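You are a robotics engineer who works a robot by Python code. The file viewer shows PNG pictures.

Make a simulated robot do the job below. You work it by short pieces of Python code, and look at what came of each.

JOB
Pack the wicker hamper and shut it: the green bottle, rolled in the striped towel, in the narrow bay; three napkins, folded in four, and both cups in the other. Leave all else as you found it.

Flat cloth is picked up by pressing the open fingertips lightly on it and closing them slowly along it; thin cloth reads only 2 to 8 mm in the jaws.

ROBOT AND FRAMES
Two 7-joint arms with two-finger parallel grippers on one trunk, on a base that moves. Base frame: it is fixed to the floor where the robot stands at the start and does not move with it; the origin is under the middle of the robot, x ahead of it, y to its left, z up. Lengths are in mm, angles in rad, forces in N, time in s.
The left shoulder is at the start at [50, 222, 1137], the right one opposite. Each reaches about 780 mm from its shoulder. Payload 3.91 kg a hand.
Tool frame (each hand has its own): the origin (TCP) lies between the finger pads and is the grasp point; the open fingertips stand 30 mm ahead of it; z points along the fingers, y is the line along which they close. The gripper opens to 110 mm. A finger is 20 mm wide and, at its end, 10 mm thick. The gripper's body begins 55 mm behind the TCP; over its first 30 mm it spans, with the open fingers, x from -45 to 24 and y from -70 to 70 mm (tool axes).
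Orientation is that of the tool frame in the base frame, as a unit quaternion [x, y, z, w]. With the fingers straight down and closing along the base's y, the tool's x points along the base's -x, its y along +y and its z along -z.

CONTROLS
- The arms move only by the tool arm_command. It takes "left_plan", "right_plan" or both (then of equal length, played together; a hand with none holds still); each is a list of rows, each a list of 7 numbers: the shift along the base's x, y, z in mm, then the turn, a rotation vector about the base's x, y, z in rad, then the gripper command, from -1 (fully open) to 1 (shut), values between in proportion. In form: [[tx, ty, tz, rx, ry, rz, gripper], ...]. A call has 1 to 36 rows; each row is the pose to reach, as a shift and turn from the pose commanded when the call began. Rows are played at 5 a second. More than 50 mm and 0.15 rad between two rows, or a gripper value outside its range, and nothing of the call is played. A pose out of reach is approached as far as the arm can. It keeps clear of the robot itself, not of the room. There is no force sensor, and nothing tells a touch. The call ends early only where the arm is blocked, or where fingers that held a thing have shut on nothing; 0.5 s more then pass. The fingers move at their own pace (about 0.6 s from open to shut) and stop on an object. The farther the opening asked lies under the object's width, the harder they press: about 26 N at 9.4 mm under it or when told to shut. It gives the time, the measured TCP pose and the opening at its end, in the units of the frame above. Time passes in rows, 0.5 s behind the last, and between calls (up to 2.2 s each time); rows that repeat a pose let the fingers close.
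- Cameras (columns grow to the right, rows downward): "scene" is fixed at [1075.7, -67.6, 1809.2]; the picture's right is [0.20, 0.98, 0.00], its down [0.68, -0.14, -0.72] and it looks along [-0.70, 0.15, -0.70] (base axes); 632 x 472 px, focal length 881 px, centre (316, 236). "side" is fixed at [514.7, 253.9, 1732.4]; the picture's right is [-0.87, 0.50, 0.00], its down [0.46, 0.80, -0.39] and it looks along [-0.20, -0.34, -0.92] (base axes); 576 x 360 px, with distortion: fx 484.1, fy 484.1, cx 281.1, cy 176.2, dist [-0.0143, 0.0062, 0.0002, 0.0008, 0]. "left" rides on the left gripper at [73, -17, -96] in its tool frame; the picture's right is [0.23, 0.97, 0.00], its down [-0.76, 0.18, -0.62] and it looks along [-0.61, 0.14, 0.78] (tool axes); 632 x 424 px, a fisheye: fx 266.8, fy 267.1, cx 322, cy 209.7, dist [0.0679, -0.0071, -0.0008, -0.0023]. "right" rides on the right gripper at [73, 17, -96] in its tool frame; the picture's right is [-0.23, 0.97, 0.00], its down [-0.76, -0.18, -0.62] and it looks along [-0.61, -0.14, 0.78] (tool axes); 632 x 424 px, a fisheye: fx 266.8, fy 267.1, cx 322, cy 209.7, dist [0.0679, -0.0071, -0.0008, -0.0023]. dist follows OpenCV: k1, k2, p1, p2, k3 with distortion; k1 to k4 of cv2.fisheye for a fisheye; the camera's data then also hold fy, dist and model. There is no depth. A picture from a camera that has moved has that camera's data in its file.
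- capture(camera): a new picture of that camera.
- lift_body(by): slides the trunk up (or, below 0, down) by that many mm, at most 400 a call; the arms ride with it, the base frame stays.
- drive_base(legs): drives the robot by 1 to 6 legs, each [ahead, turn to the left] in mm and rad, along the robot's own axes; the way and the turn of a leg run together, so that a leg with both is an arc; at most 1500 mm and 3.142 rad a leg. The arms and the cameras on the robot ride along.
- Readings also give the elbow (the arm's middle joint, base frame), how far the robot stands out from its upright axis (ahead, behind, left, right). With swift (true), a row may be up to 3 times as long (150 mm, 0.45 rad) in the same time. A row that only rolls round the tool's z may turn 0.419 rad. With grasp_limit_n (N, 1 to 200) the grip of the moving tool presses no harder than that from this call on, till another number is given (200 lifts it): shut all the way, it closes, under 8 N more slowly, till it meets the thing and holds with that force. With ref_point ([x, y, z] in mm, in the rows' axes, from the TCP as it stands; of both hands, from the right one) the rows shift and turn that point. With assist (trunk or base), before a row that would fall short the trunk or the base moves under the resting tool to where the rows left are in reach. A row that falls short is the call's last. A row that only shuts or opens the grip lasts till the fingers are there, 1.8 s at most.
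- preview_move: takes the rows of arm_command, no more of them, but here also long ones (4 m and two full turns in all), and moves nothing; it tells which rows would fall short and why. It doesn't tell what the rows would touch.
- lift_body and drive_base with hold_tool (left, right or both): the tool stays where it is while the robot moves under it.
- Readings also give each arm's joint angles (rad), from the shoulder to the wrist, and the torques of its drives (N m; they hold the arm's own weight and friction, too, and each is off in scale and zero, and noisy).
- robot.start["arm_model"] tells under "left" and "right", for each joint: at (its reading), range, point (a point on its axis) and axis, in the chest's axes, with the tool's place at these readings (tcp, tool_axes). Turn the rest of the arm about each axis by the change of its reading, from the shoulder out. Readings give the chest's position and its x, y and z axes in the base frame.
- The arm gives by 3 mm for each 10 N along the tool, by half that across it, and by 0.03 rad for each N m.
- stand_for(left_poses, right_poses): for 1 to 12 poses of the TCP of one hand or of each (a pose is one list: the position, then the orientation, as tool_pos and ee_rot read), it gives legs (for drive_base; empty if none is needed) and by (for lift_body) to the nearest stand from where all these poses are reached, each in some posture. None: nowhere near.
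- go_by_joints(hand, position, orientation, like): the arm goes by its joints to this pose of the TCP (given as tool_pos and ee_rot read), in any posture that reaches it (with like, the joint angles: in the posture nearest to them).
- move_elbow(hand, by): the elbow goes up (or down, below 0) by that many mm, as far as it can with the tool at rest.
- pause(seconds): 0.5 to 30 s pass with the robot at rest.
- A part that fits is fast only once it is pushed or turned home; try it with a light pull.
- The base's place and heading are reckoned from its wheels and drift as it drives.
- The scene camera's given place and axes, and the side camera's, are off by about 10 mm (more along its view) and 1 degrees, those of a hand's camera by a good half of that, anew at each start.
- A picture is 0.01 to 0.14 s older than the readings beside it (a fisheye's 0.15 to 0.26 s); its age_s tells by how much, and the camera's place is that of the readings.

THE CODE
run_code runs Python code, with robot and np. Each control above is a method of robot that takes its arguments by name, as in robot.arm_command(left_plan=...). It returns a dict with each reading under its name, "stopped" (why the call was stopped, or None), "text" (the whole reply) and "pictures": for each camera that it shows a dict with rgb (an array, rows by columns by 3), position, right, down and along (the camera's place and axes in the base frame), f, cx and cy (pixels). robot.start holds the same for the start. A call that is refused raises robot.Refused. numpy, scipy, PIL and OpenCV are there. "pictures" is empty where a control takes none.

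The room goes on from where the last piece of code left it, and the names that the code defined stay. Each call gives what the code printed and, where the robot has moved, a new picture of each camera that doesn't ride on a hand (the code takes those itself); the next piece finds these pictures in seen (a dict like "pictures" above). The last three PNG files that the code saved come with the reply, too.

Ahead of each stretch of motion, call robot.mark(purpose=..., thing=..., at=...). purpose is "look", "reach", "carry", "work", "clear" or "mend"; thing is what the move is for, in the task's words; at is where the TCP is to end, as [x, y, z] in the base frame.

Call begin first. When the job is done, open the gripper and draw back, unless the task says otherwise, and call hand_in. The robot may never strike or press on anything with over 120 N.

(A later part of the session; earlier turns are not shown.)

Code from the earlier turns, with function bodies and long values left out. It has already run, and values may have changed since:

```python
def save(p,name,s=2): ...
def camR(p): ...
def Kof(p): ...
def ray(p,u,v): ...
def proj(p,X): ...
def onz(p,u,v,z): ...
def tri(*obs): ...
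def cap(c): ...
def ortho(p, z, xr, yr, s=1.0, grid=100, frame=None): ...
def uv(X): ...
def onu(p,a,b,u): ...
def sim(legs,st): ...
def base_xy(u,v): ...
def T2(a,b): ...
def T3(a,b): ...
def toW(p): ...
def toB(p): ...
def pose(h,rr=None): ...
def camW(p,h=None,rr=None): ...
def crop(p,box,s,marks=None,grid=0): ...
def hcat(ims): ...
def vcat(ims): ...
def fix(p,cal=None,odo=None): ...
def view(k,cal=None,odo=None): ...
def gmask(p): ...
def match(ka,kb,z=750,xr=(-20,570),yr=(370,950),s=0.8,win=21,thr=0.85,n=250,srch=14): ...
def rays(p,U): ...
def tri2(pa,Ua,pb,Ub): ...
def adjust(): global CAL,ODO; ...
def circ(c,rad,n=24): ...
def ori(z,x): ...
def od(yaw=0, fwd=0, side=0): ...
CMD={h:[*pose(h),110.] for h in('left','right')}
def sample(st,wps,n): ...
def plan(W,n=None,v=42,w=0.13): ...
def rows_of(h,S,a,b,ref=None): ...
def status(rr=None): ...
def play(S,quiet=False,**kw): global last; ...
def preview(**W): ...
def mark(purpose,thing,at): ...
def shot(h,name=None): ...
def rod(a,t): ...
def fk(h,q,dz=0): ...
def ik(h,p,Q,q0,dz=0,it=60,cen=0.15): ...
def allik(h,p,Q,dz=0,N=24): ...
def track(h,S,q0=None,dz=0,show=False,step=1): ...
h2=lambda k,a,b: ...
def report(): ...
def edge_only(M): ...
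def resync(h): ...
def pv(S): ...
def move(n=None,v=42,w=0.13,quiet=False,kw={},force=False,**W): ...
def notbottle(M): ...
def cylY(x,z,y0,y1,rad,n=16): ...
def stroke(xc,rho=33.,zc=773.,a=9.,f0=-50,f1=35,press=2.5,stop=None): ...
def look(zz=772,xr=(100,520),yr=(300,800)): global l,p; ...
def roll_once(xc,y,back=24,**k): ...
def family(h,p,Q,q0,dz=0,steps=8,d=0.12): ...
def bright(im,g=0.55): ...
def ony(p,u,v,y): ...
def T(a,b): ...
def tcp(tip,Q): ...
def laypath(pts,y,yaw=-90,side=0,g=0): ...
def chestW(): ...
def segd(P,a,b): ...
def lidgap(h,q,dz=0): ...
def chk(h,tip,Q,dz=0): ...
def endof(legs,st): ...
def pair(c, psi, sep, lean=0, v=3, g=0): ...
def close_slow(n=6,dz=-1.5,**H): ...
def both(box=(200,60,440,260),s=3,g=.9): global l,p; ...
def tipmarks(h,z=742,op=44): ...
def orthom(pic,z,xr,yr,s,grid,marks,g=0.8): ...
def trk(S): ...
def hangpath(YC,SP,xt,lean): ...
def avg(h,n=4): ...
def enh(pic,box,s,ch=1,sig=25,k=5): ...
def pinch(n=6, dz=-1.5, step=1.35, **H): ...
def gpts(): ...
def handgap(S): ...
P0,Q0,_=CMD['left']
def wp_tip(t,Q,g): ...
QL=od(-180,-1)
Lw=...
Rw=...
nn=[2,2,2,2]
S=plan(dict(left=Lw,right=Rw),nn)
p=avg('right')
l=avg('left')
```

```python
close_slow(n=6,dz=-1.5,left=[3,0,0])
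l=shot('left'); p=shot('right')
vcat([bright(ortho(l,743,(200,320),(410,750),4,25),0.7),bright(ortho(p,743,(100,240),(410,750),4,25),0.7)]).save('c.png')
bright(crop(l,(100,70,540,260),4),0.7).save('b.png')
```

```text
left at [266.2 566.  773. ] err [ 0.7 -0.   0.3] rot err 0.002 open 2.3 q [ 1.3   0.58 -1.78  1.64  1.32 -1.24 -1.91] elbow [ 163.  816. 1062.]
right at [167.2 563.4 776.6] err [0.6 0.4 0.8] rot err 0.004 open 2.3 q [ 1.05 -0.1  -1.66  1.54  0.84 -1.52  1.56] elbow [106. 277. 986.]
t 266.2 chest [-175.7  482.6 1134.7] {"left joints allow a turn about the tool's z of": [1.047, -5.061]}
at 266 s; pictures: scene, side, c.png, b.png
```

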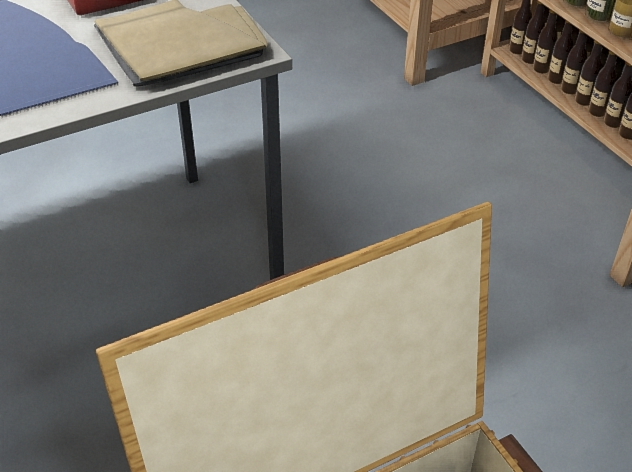

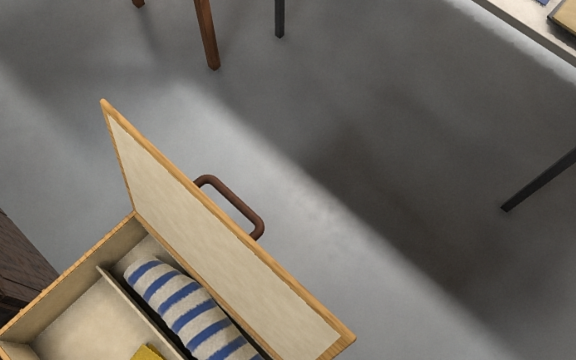

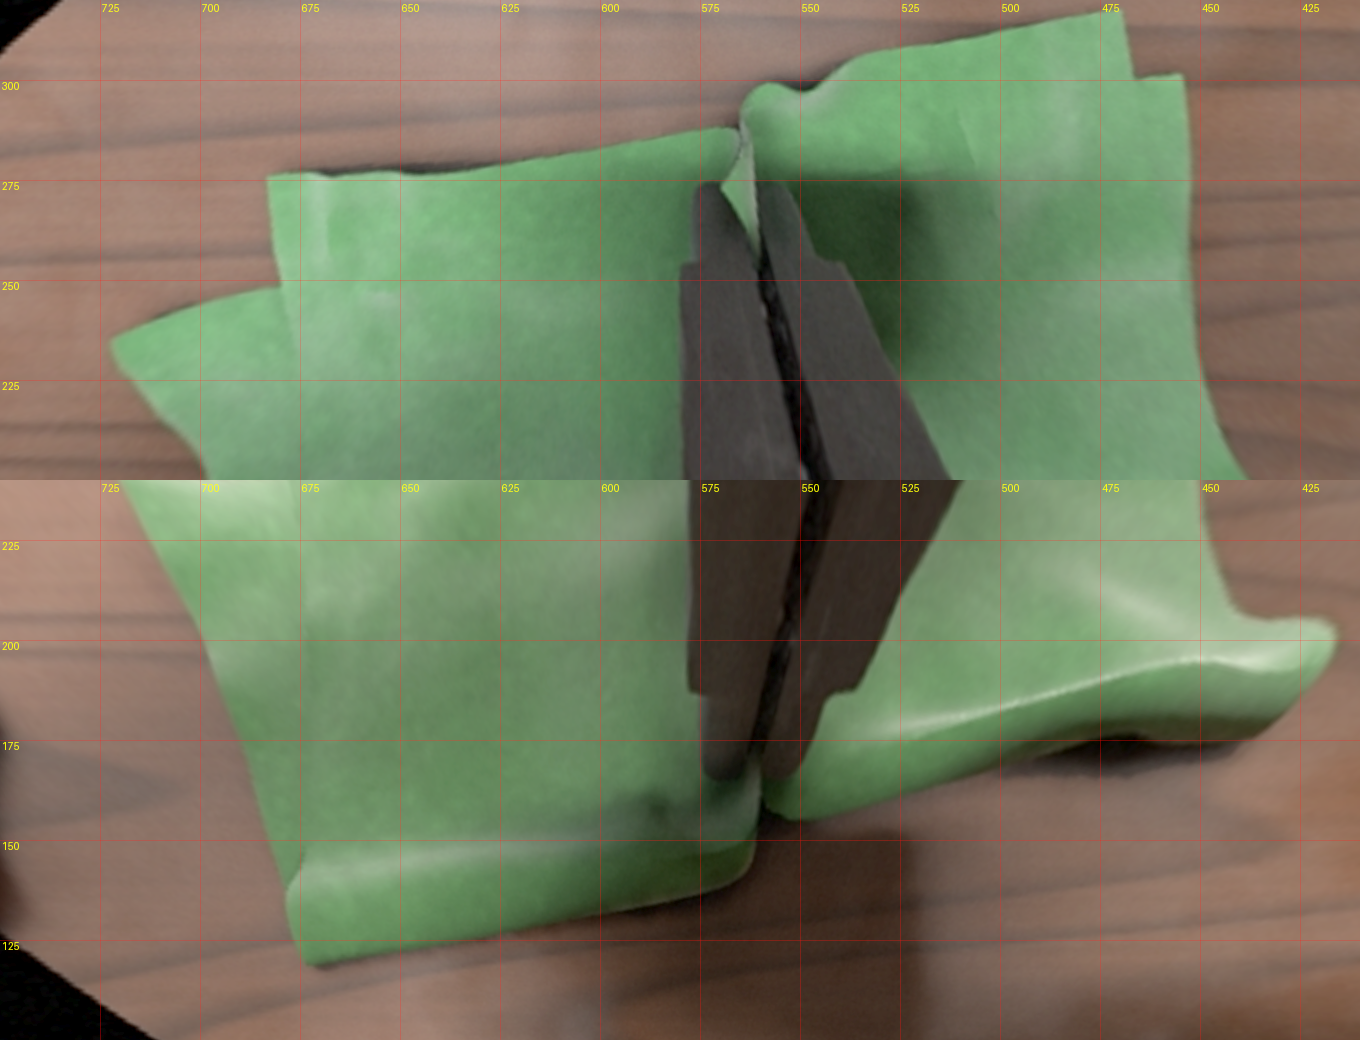

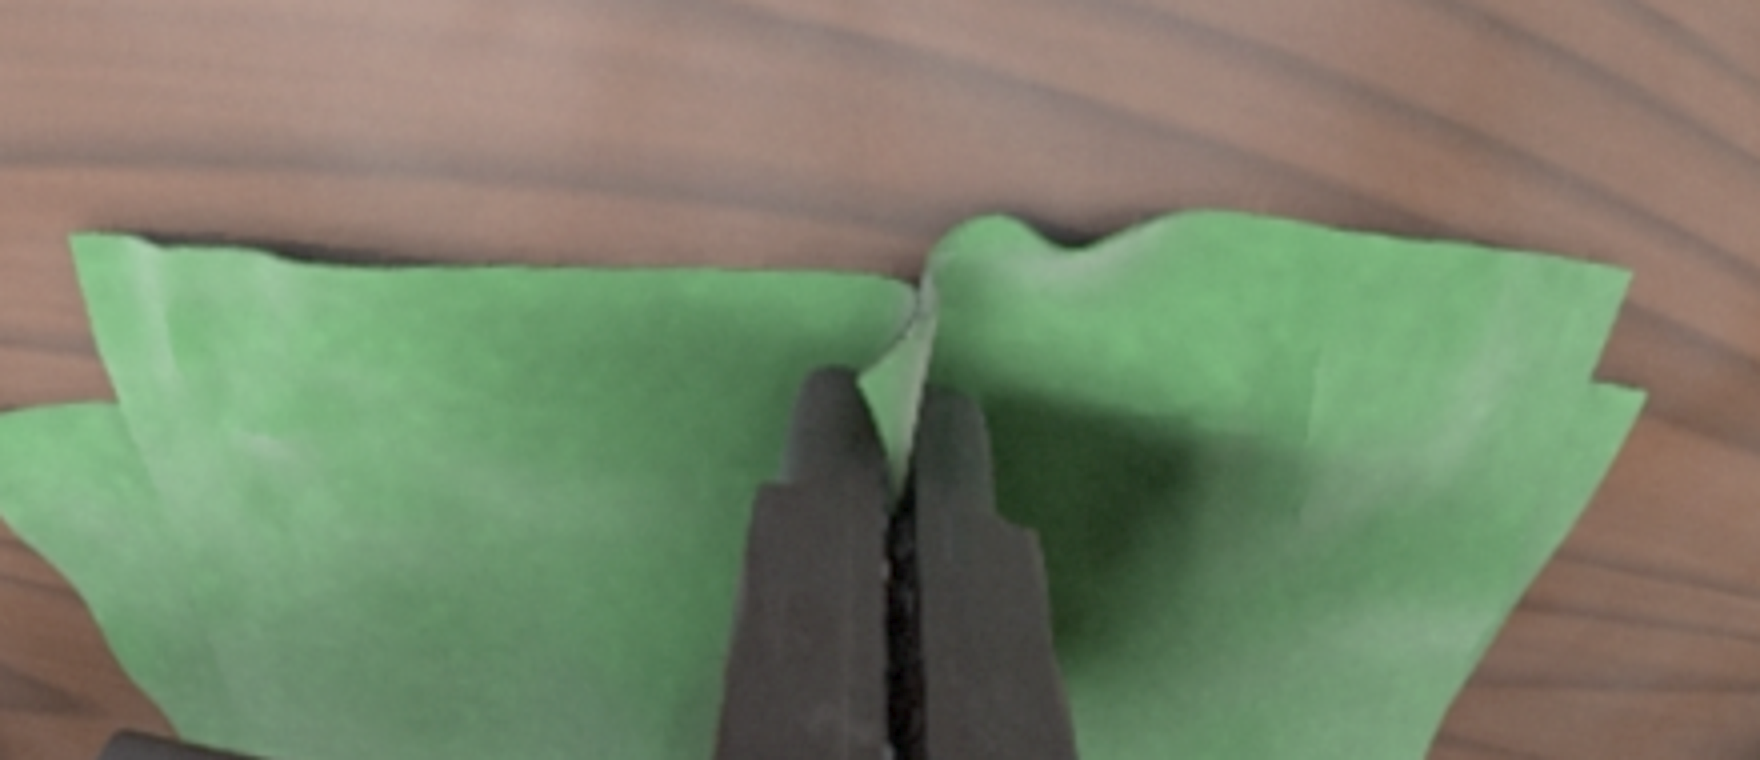

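```python
Lw=[wp_tip([265,566,746],od(-180,-1),28),wp_tip([270,570,790],od(-180,-2),34),wp_tip([255,655,815],od(-155,0),44),wp_tip([150,662,805],od(-80,0),44)]
Rw=[wp_tip([172.8,563,748],od(0,11),28),wp_tip([168,560,790],od(0,8),34),wp_tip([168,485,818],od(25,3),44),wp_tip([192,455,805],od(102,0),44)]
nn=[2,2,4,6]
S=plan(dict(left=Lw,right=Rw),nn); trk(S); print(handgap(S))
mark('mend','green napkin',Rw[-1][0])
move(left=Lw,right=Rw,n=nn)
l=shot('left'); p=shot('right')
hcat([orthom(l,743,(90,340),(560,760),4,25,tipmarks('left')),orthom(p,743,(90,340),(390,590),4,25,tipmarks('right'))]).save('a.png')
both((120,40,560,290),2,0.7).save('b.png')
```

```text
left err 0.0 margin 0.21 rows 20
right err 0.0 margin 0.3 rows 20
[ 24.  23.  25.  29.  27.  32.  48.  65.  73.  80.  86.  91.  96. 100.
 104. 108. 111. 115. 117. 119.]
left at [151.2 661.8 835.5] err [ 1.2 -0.2  0.5] rot err 0.003 open 44.1 q [ 1.31  1.09 -1.73  2.3   1.21 -1.37 -0.02] elbow [  77.  933. 1090.]
right at [192.8 454.6 835.3] err [ 0.8 -0.4  0.3] rot err 0.006 open 44.1 q [ 1.31  0.23 -1.65  1.72  1.3  -1.48 -0.38] elbow [ 125.  176. 1057.]
t 270.7 chest [-175.5  482.6 1133.7] {"left joints allow a turn about the tool's z of": [2.967, -3.142], "right joints allow a turn about the tool's z of": [3.665, -2.618]}
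at 271 s; pictures: scene, side, a.png, b.png
```

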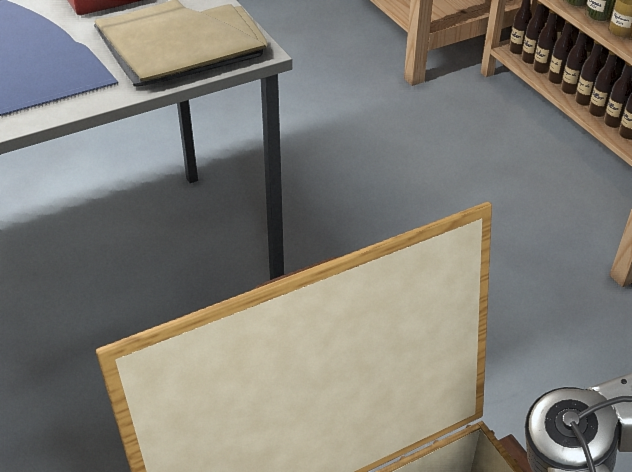

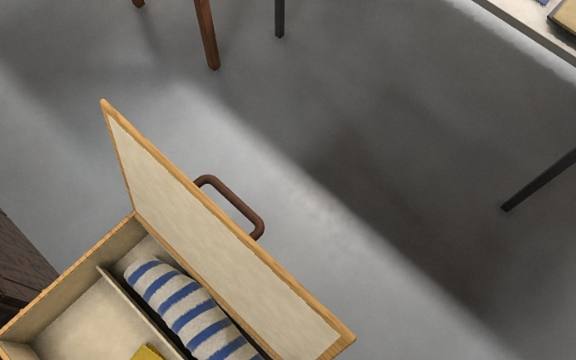

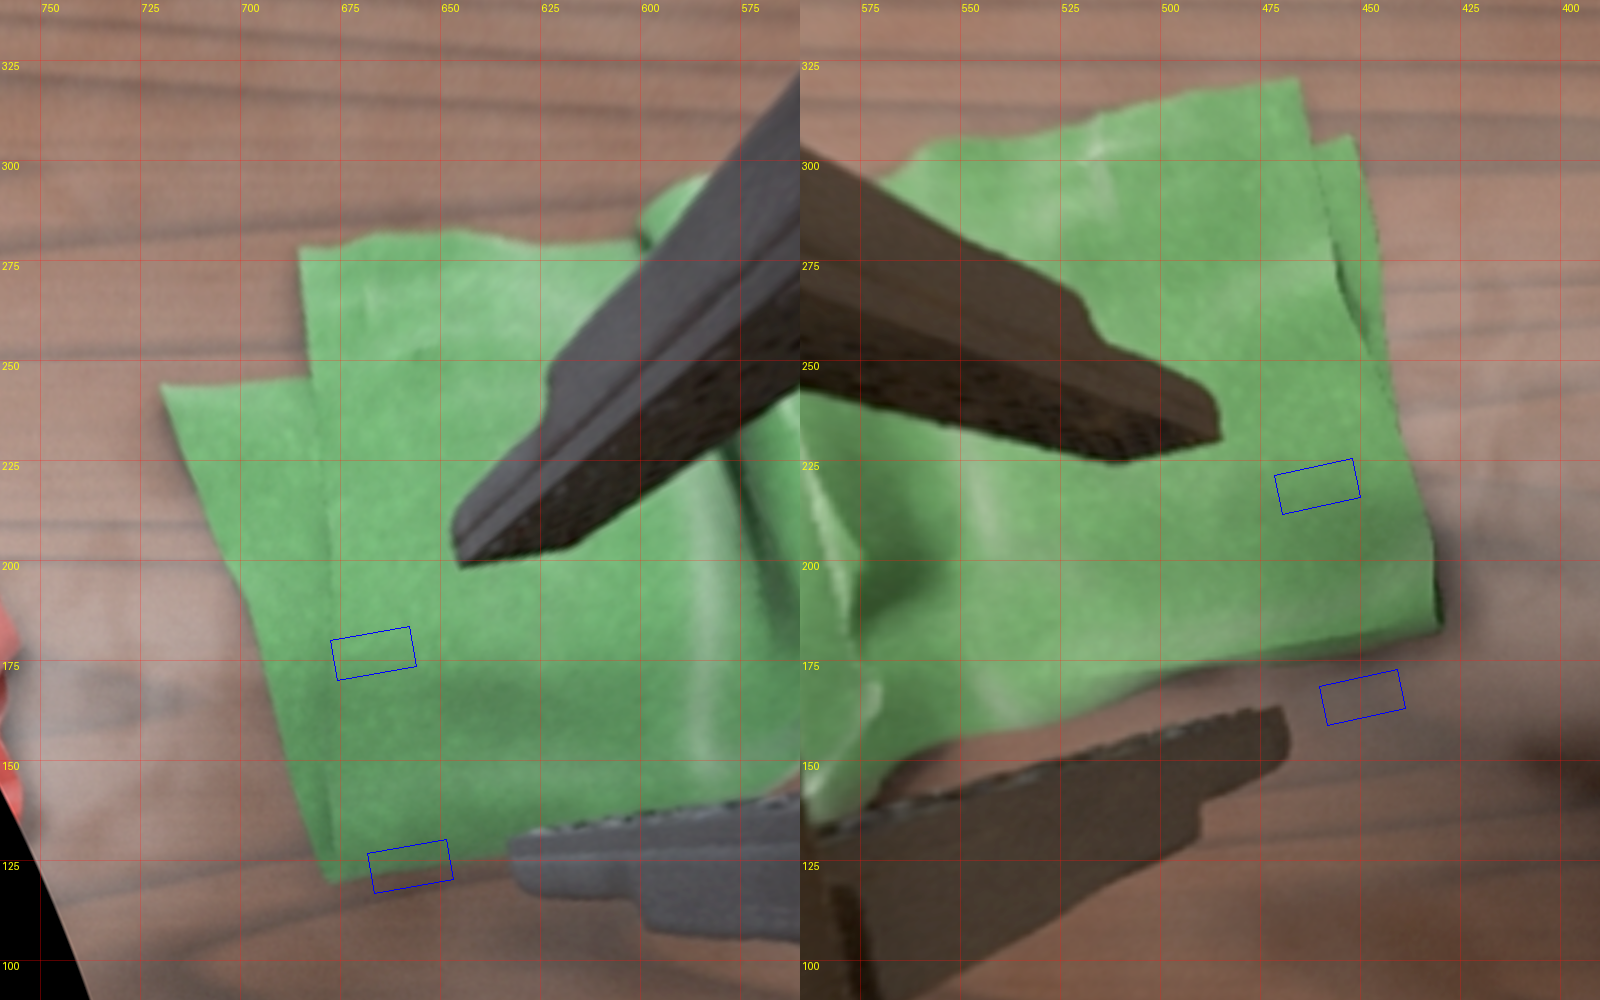

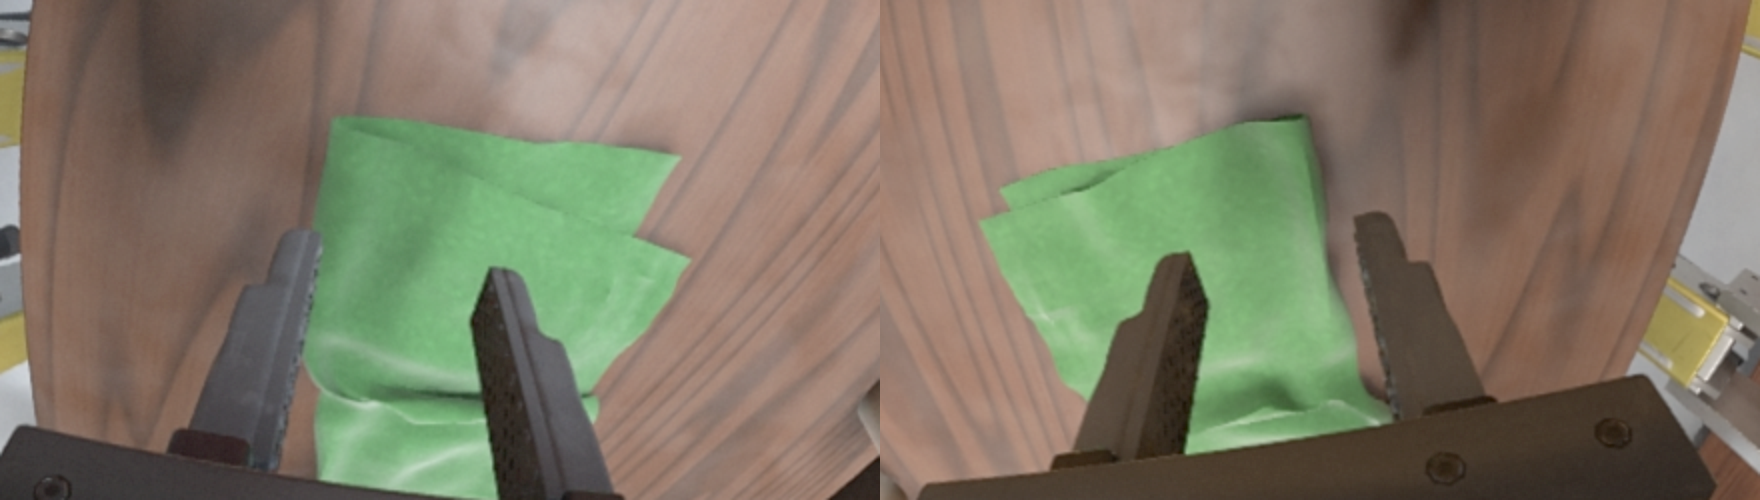

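```python
QL=od(-80,2); QR=od(102,2)
# reach test of the turned-over lay (no motion)
def fliplay(YC,SP):
    out={}
    for h,sg,yaw in (('left',1,-90),('right',-1,90)):
        out[h]=laypath([(135,915,-10),(135,880,-10),(195,826,-13),(258,777,-16),(298,753,-18)],YC+sg*SP/2,yaw)
    return out
W=fliplay(577,252); S=plan(W); trk(S)
mark('mend','green napkin',[192,454,772])
move(left=[wp_tip([137,660,762],QL,38),wp_tip([137,660,741.5],QL,38)],right=[wp_tip([192,454,762],QR,38),wp_tip([192,454,741.5],QR,38)],n=[2,2])
pinch(n=5,left=(1,0.17),right=(1,0.2))
both((160,40,480,280),3,0.7).save('a.png')
```

```text
left err 0.0 margin 0.18 rows 11
right err 0.0 margin 0.18 rows 11
left at [136.9 660.2 771.6] err [0.9 0.2 0.1] rot err 0.004 open 37.6 q [ 1.15  1.04 -1.81  2.24  0.97 -1.25  0.05] elbow [  77.  926. 1061.]
right at [192.  454.  771.8] err [1.  0.  0.3] rot err 0.007 open 38.0 q [ 1.2   0.22 -1.73  1.65  1.15 -1.37 -0.39] elbow [ 116.  180. 1025.]
t 271.9 chest [-175.6  482.5 1133.7] {"left joints allow a turn about the tool's z of": [3.316, -3.142], "right joints allow a turn about the tool's z of": [4.014, -2.618]}
left at [146.5 661.9 772.8] err [0.8 0.3 0.6] rot err 0.003 open 2.3 q [ 1.16  1.04 -1.8   2.22  0.99 -1.25  0.02] elbow [  78.  926. 1062.]
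right at [201.4 455.7 772.7] err [ 0.8 -0.2  0.5] rot err 0.006 open 2.3 q [ 1.21  0.2  -1.72  1.61  1.16 -1.36 -0.42] elbow [ 118.  184. 1026.]
t 273.8 chest [-175.6  482.5 1133.6] {"left joints allow a turn about the tool's z of": [3.316, -3.142], "right joints allow a turn about the tool's z of": [4.014, -2.618]}
at 274 s; pictures: scene, side, a.png
```

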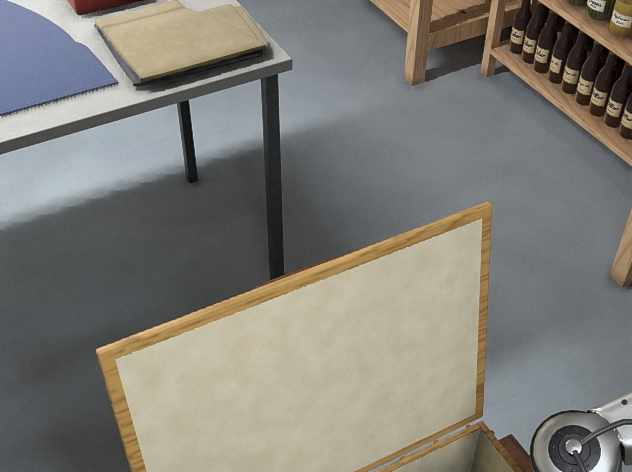

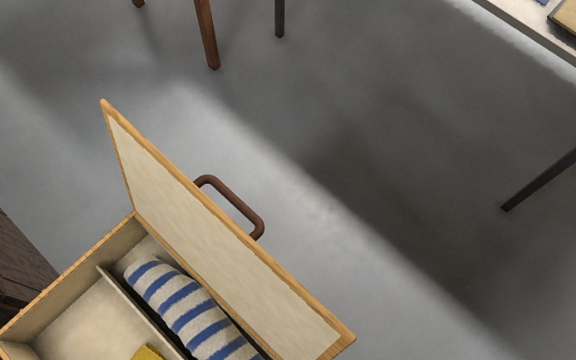

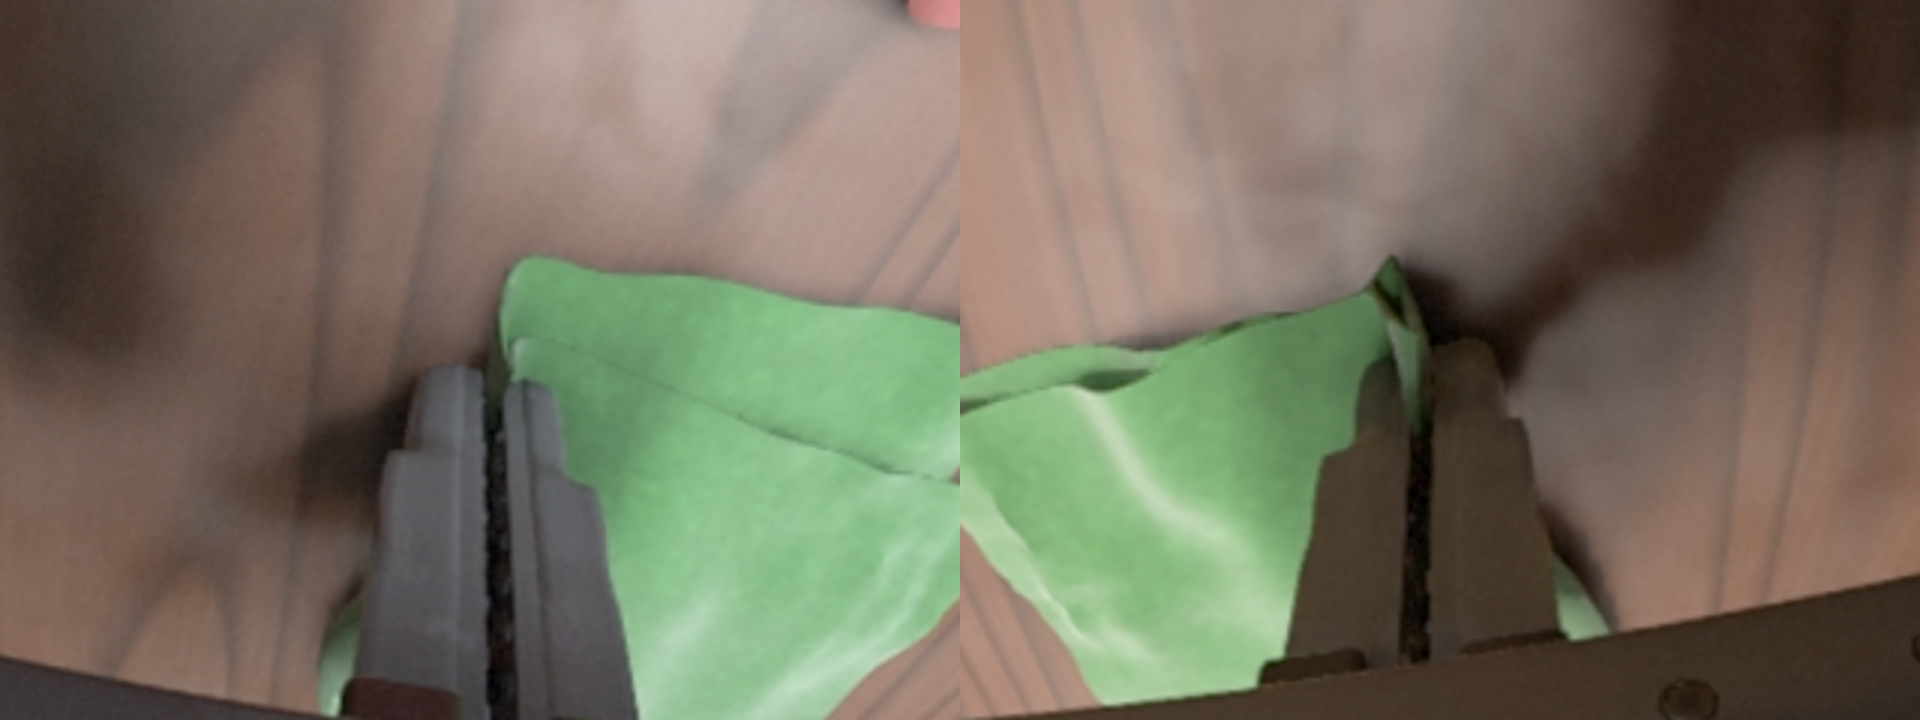

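```python
YC=577; SP=252
mark('mend','green napkin',[143,YC-SP/2,950])
move(left=[wp_tip([149,668,780],od(-81,0),0),wp_tip([150,692,875],od(-86,-6),0),wp_tip([138,YC+SP/2,920],od(-90,-10),0)],
     right=[wp_tip([200,455,780],od(101,0),0),wp_tip([175,452,875],od(95,-6),0),wp_tip([138,YC-SP/2,920],od(90,-10),0)],n=[2,3,3])
l=shot('left'); p=shot('right')
bright(hcat([crop(l,(220,20,440,290),4),crop(p,(190,20,410,290),4)]),0.6).save('a.png')
```

```text
left at [144.2 702.7 950.1] err [ 1.  -0.3  0.6] rot err 0.008 open 2.3 q [ 1.54  1.25 -1.52  2.29  1.74 -1.65 -0.41] elbow [  43.  959. 1132.]
right at [143.6 451.6 950.6] err [0.4 0.6 1.1] rot err 0.004 open 2.3 q [ 1.46  0.26 -1.44  1.86  1.67 -1.7  -0.07] elbow [ 132.  168. 1103.]
t 275.8 chest [-175.7  482.6 1134.3] {"left joints allow a turn about the tool's z of": [2.618, -3.316], "right joints allow a turn about the tool's z of": [3.665, -2.793]}
at 276 s; pictures: scene, side, a.png
```

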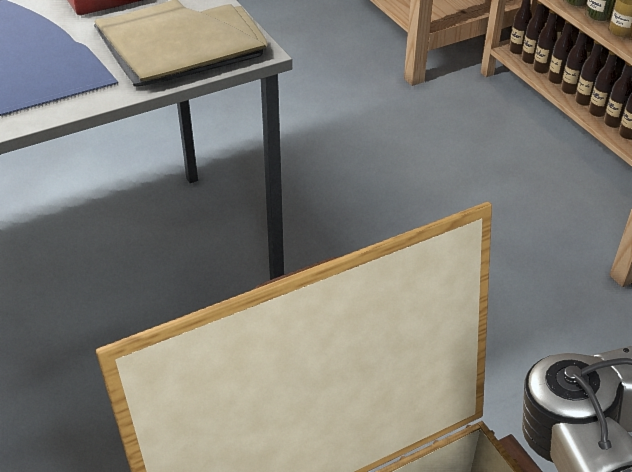

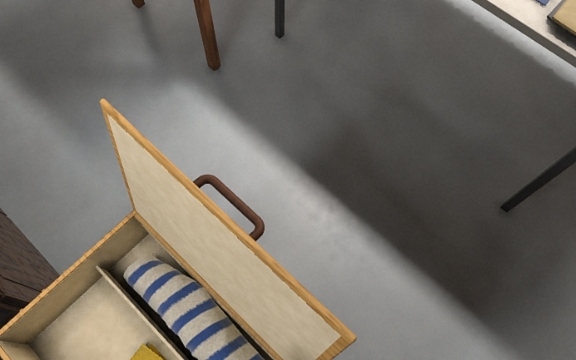

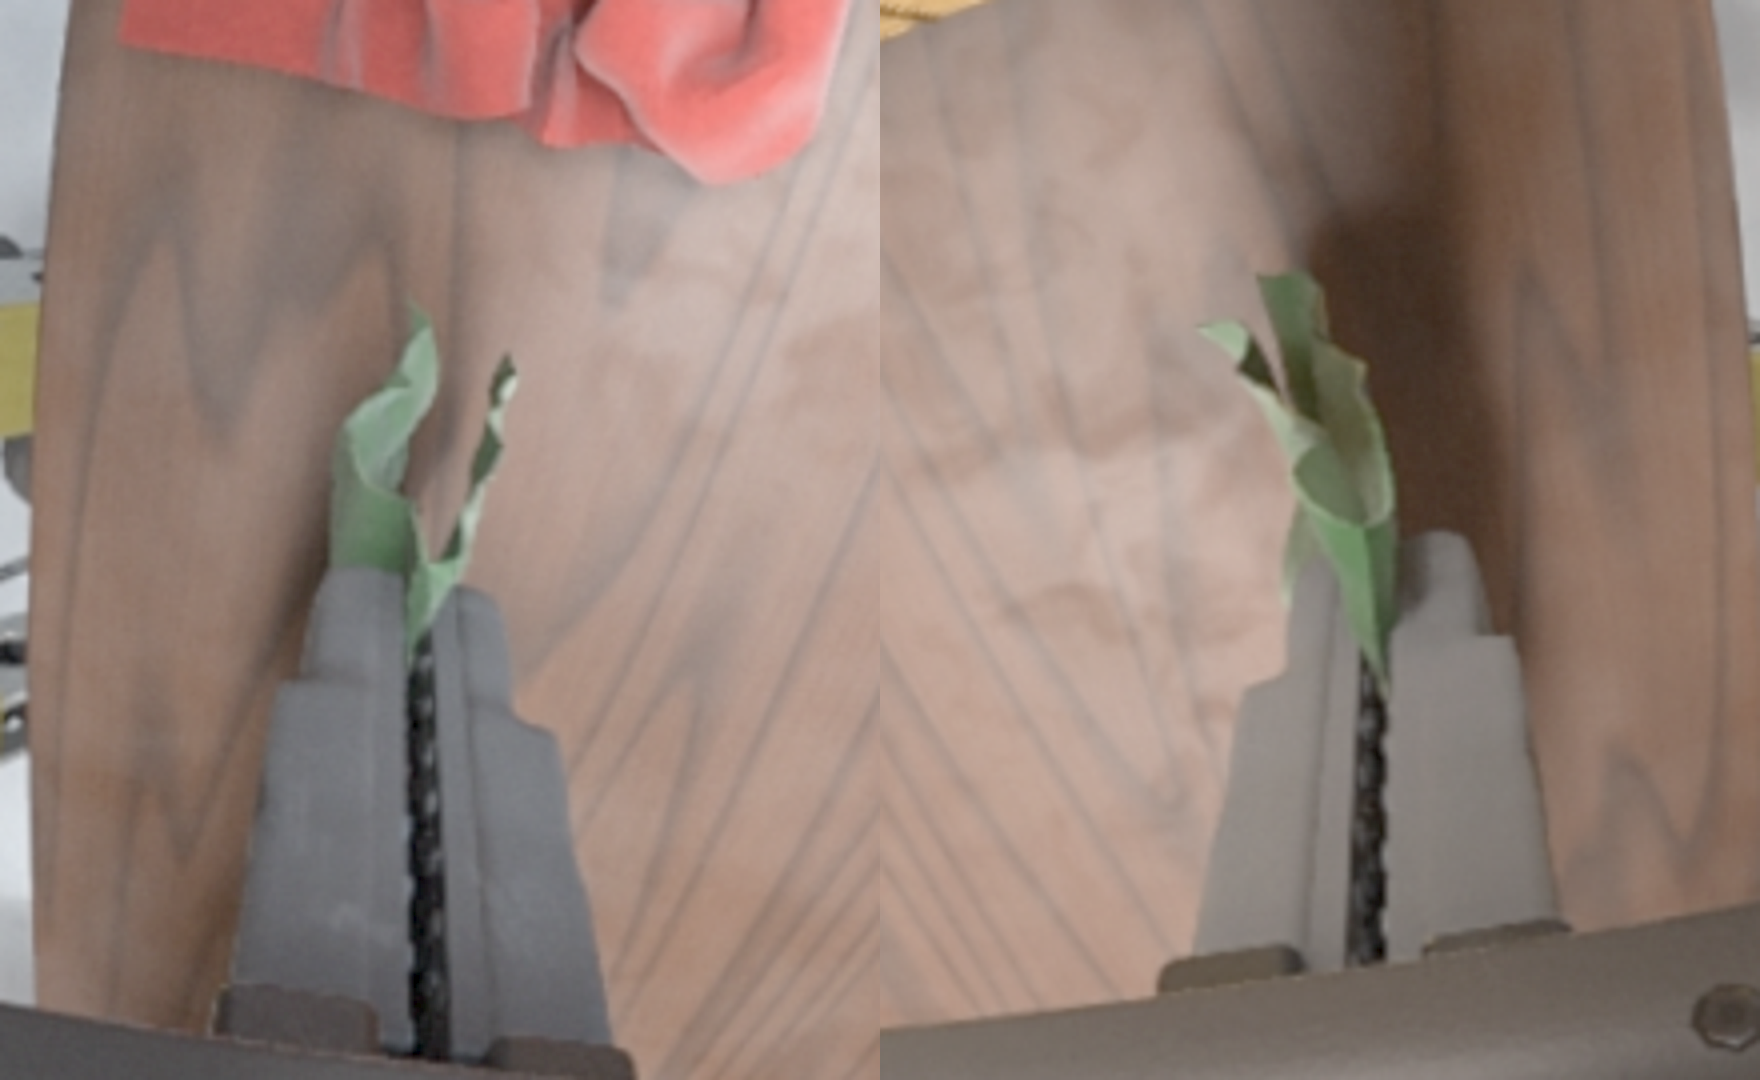

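```python
pts=[(133,880,-10),(197,826,-13),(263,777,-16),(305,753,-18)]
Lw=laypath(pts,YC+SP/2,-90); Rw=laypath(pts,YC-SP/2,90)
mark('mend','green napkin',Rw[-1][0])
move(left=Lw,right=Rw,n=[2,3,3,2])
l=shot('left'); p=shot('right')
hcat([bright(ortho(l,742,(120,350),(590,760),4,25),0.8),bright(ortho(p,742,(120,350),(400,570),4,25),0.8)]).save('a.png')
bright(hcat([crop(l,(70,70,400,300),3),crop(p,(230,70,560,300),3)]),0.7).save('b.png')
```

```text
left at [315.3 702.3 782.3] err [ 1.1 -0.7  0.8] rot err 0.003 open 2.3 q [ 1.29  0.71 -1.7   1.21  1.66 -1.47 -0.96] elbow [ 147.  849. 1065.]
right at [314.  451.4 782.6] err [-0.3  0.4  1.1] rot err 0.005 open 2.3 q [ 1.24 -0.27 -1.56  0.35  1.52 -1.58 -1.05] elbow [ 125.  325. 1042.]
t 279.1 chest [-175.7  482.5 1133.1] {"left joints allow a turn about the tool's z of": [1.92, -4.014], "right joints allow a turn about the tool's z of": [4.014, -1.92]}
at 279 s; pictures: scene, side, a.png, b.png
```

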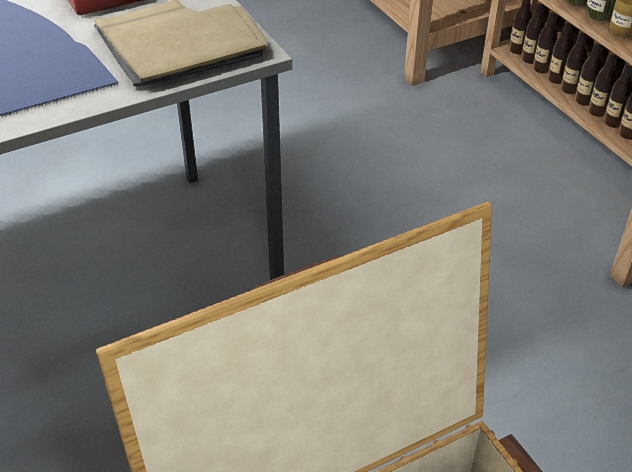

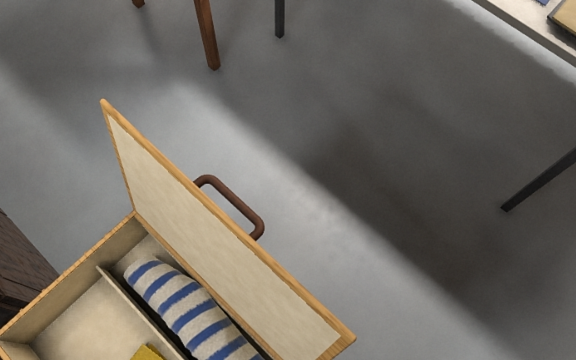

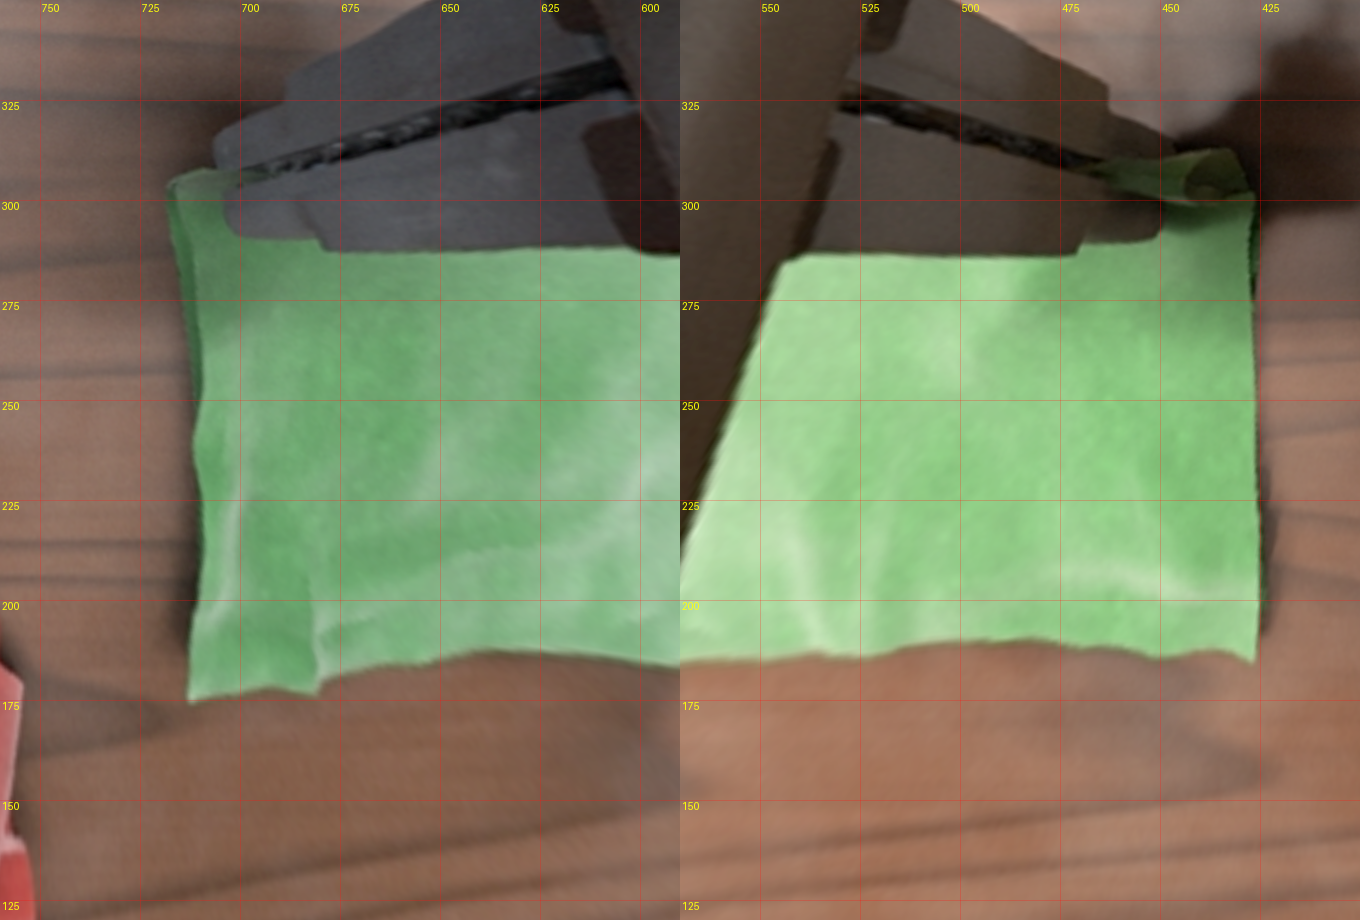

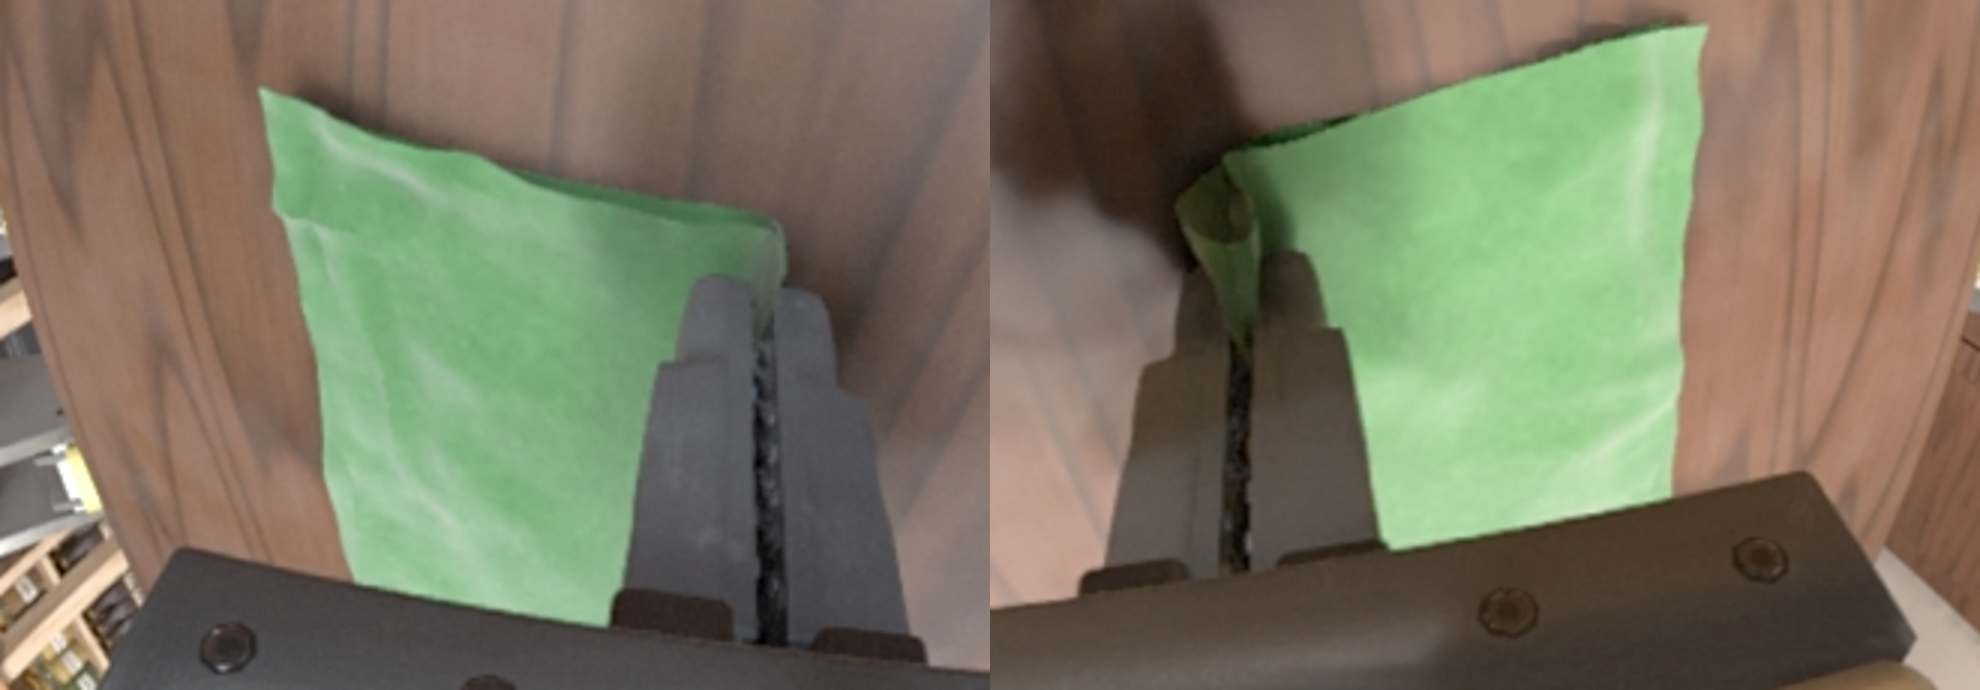

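```python
a,b=pair([268,571,800],0,100,g=50)
Lw=laypath([(309,755,-17)],703,-90,g=19)+laypath([(319,783,-10)],703,-90,g=24)+[([322,715,840],od(-120,-3),38),([322,680,850],od(-172,-3),50),a]
Rw=laypath([(309,755,-17)],451,90,g=19)+laypath([(319,783,-10)],451,90,g=24)+[([280,455,850],od(62,0),38),([222,495,852],od(8,3),50),b]
nn=[2,2,4,4,3]
S=plan(dict(left=Lw,right=Rw),nn); trk(S); print(handgap(S))
mark('reach','green napkin',b[0])
move(left=Lw,right=Rw,n=nn)
l=avg('left'); p=avg('right')
vcat([orthom(l,743,(230,360),(400,760),4,25,tipmarks('left',op=50)),orthom(p,743,(150,290),(400,760),4,25,tipmarks('right',op=50))]).save('a.png')
both((90,40,560,290),2,0.8).save('b.png')
```

```text
left err 0.0 margin 0.54 rows 20
right err 0.0 margin 0.11 rows 20
[162. 162. 162. 162. 163. 164. 165. 163. 159. 151. 140. 125. 108.  93.
  78.  64.  50.  28.  22.  19.]
left at [320.2 570.8 830.1] err [ 0.6 -0.2  0.1] rot err 0.006 open 50.2 q [ 1.4   0.54 -1.69  1.45  1.49 -1.38 -2.1 ] elbow [ 174.  804. 1085.]
right at [216.4 571.1 830.5] err [-0.1  0.1  0.5] rot err 0.003 open 50.2 q [ 1.25 -0.17 -1.59  1.31  1.2  -1.51  1.37] elbow [ 130.  294. 1041.]
t 283.5 chest [-175.6  482.5 1133.7] {"left joints allow a turn about the tool's z of": [0.873, -5.061], "right joints allow a turn about the tool's z of": [1.92, -4.363]}
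at 284 s; pictures: scene, side, a.png, b.png
```

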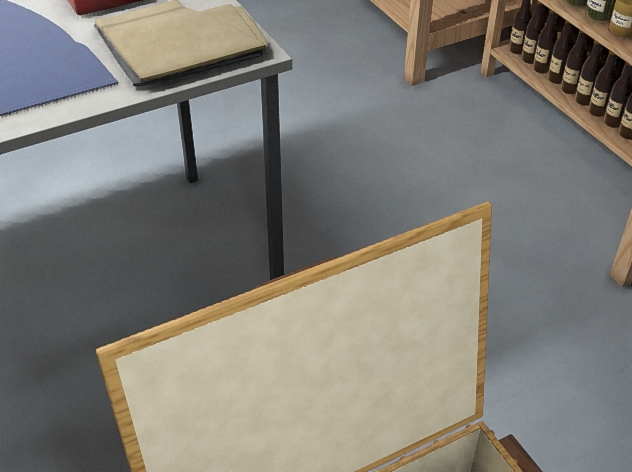

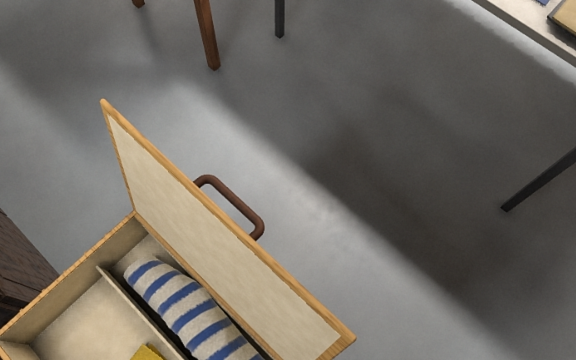

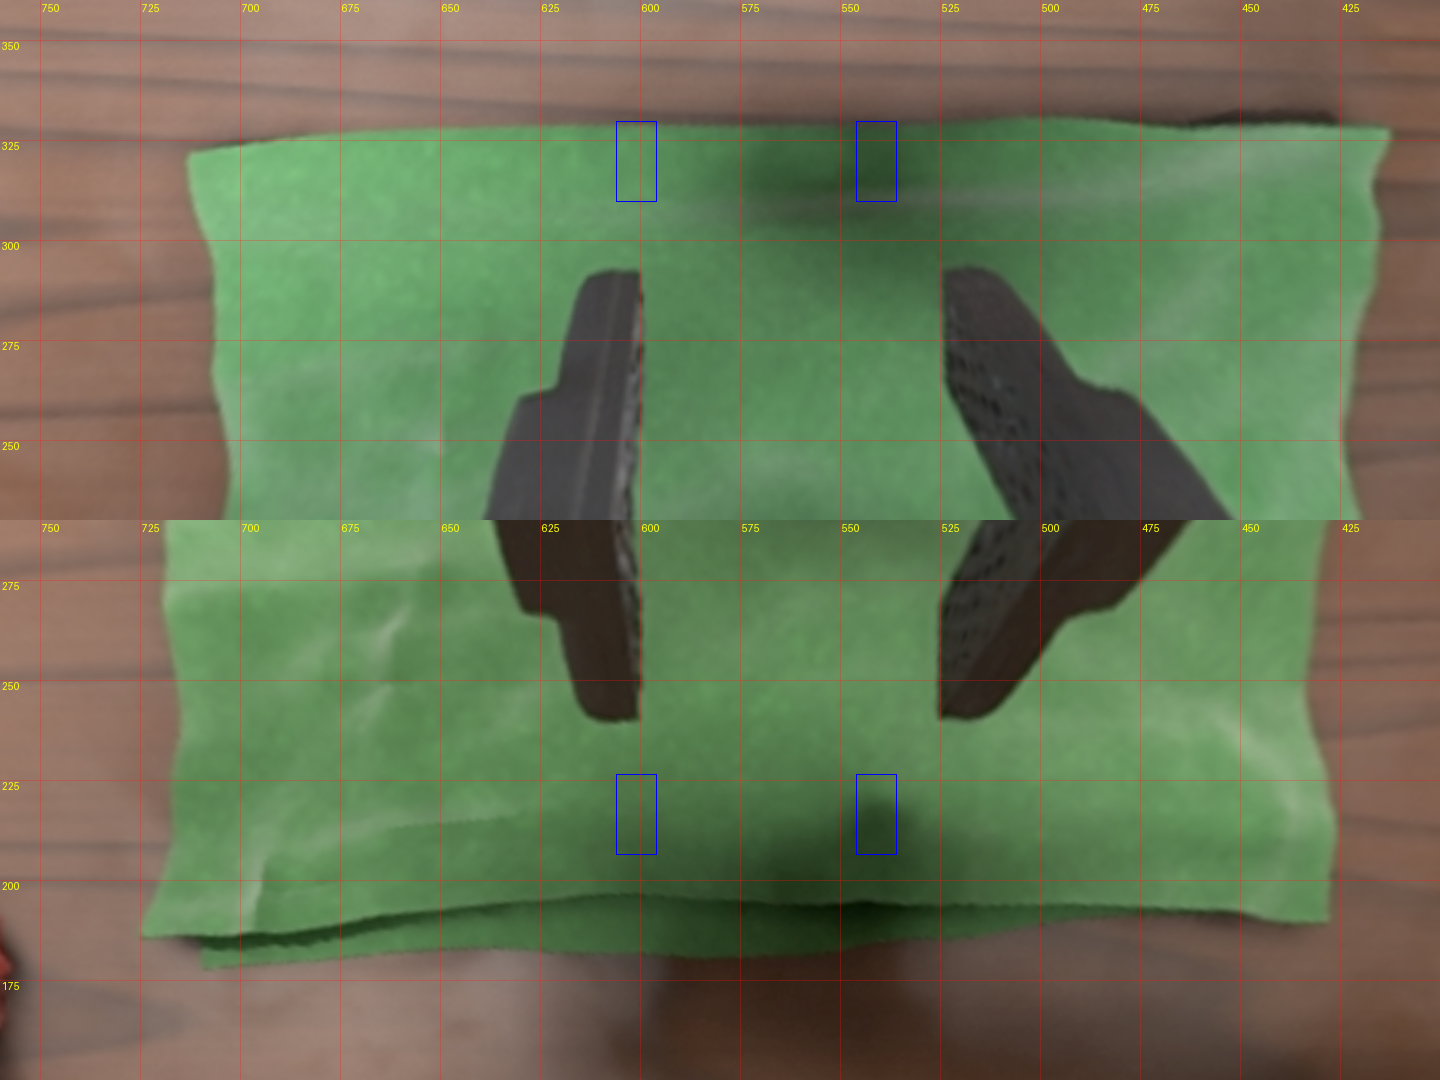

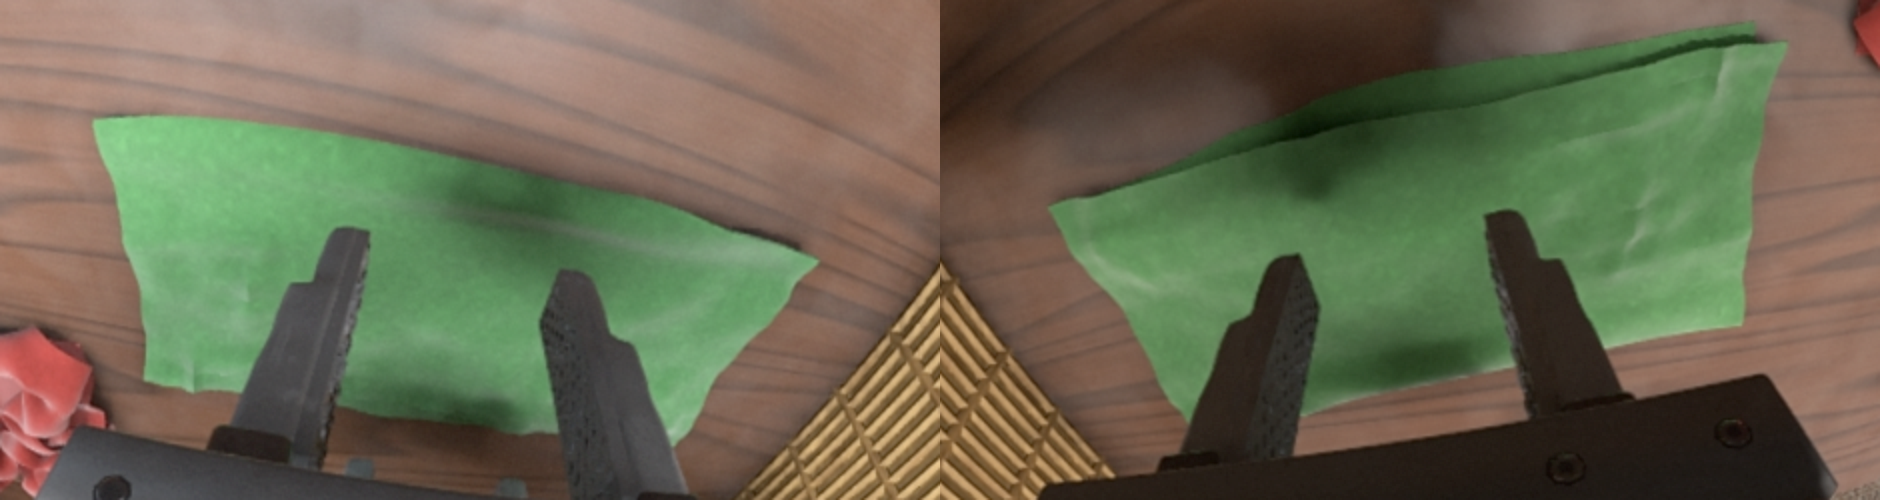

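```python
l=avg('left'); p=avg('right')
vcat([orthom(l,743,(170,345),(400,760),4,25,tipmarks('left',op=50)),orthom(p,743,(165,340),(400,760),4,25,tipmarks('right',op=50))]).save('a.png')
print(l['position'],p['position'])
```

```text
[399.435 586.652 919.006] [137.8   588.169 925.558]
at 284 s; pictures: a.png
```

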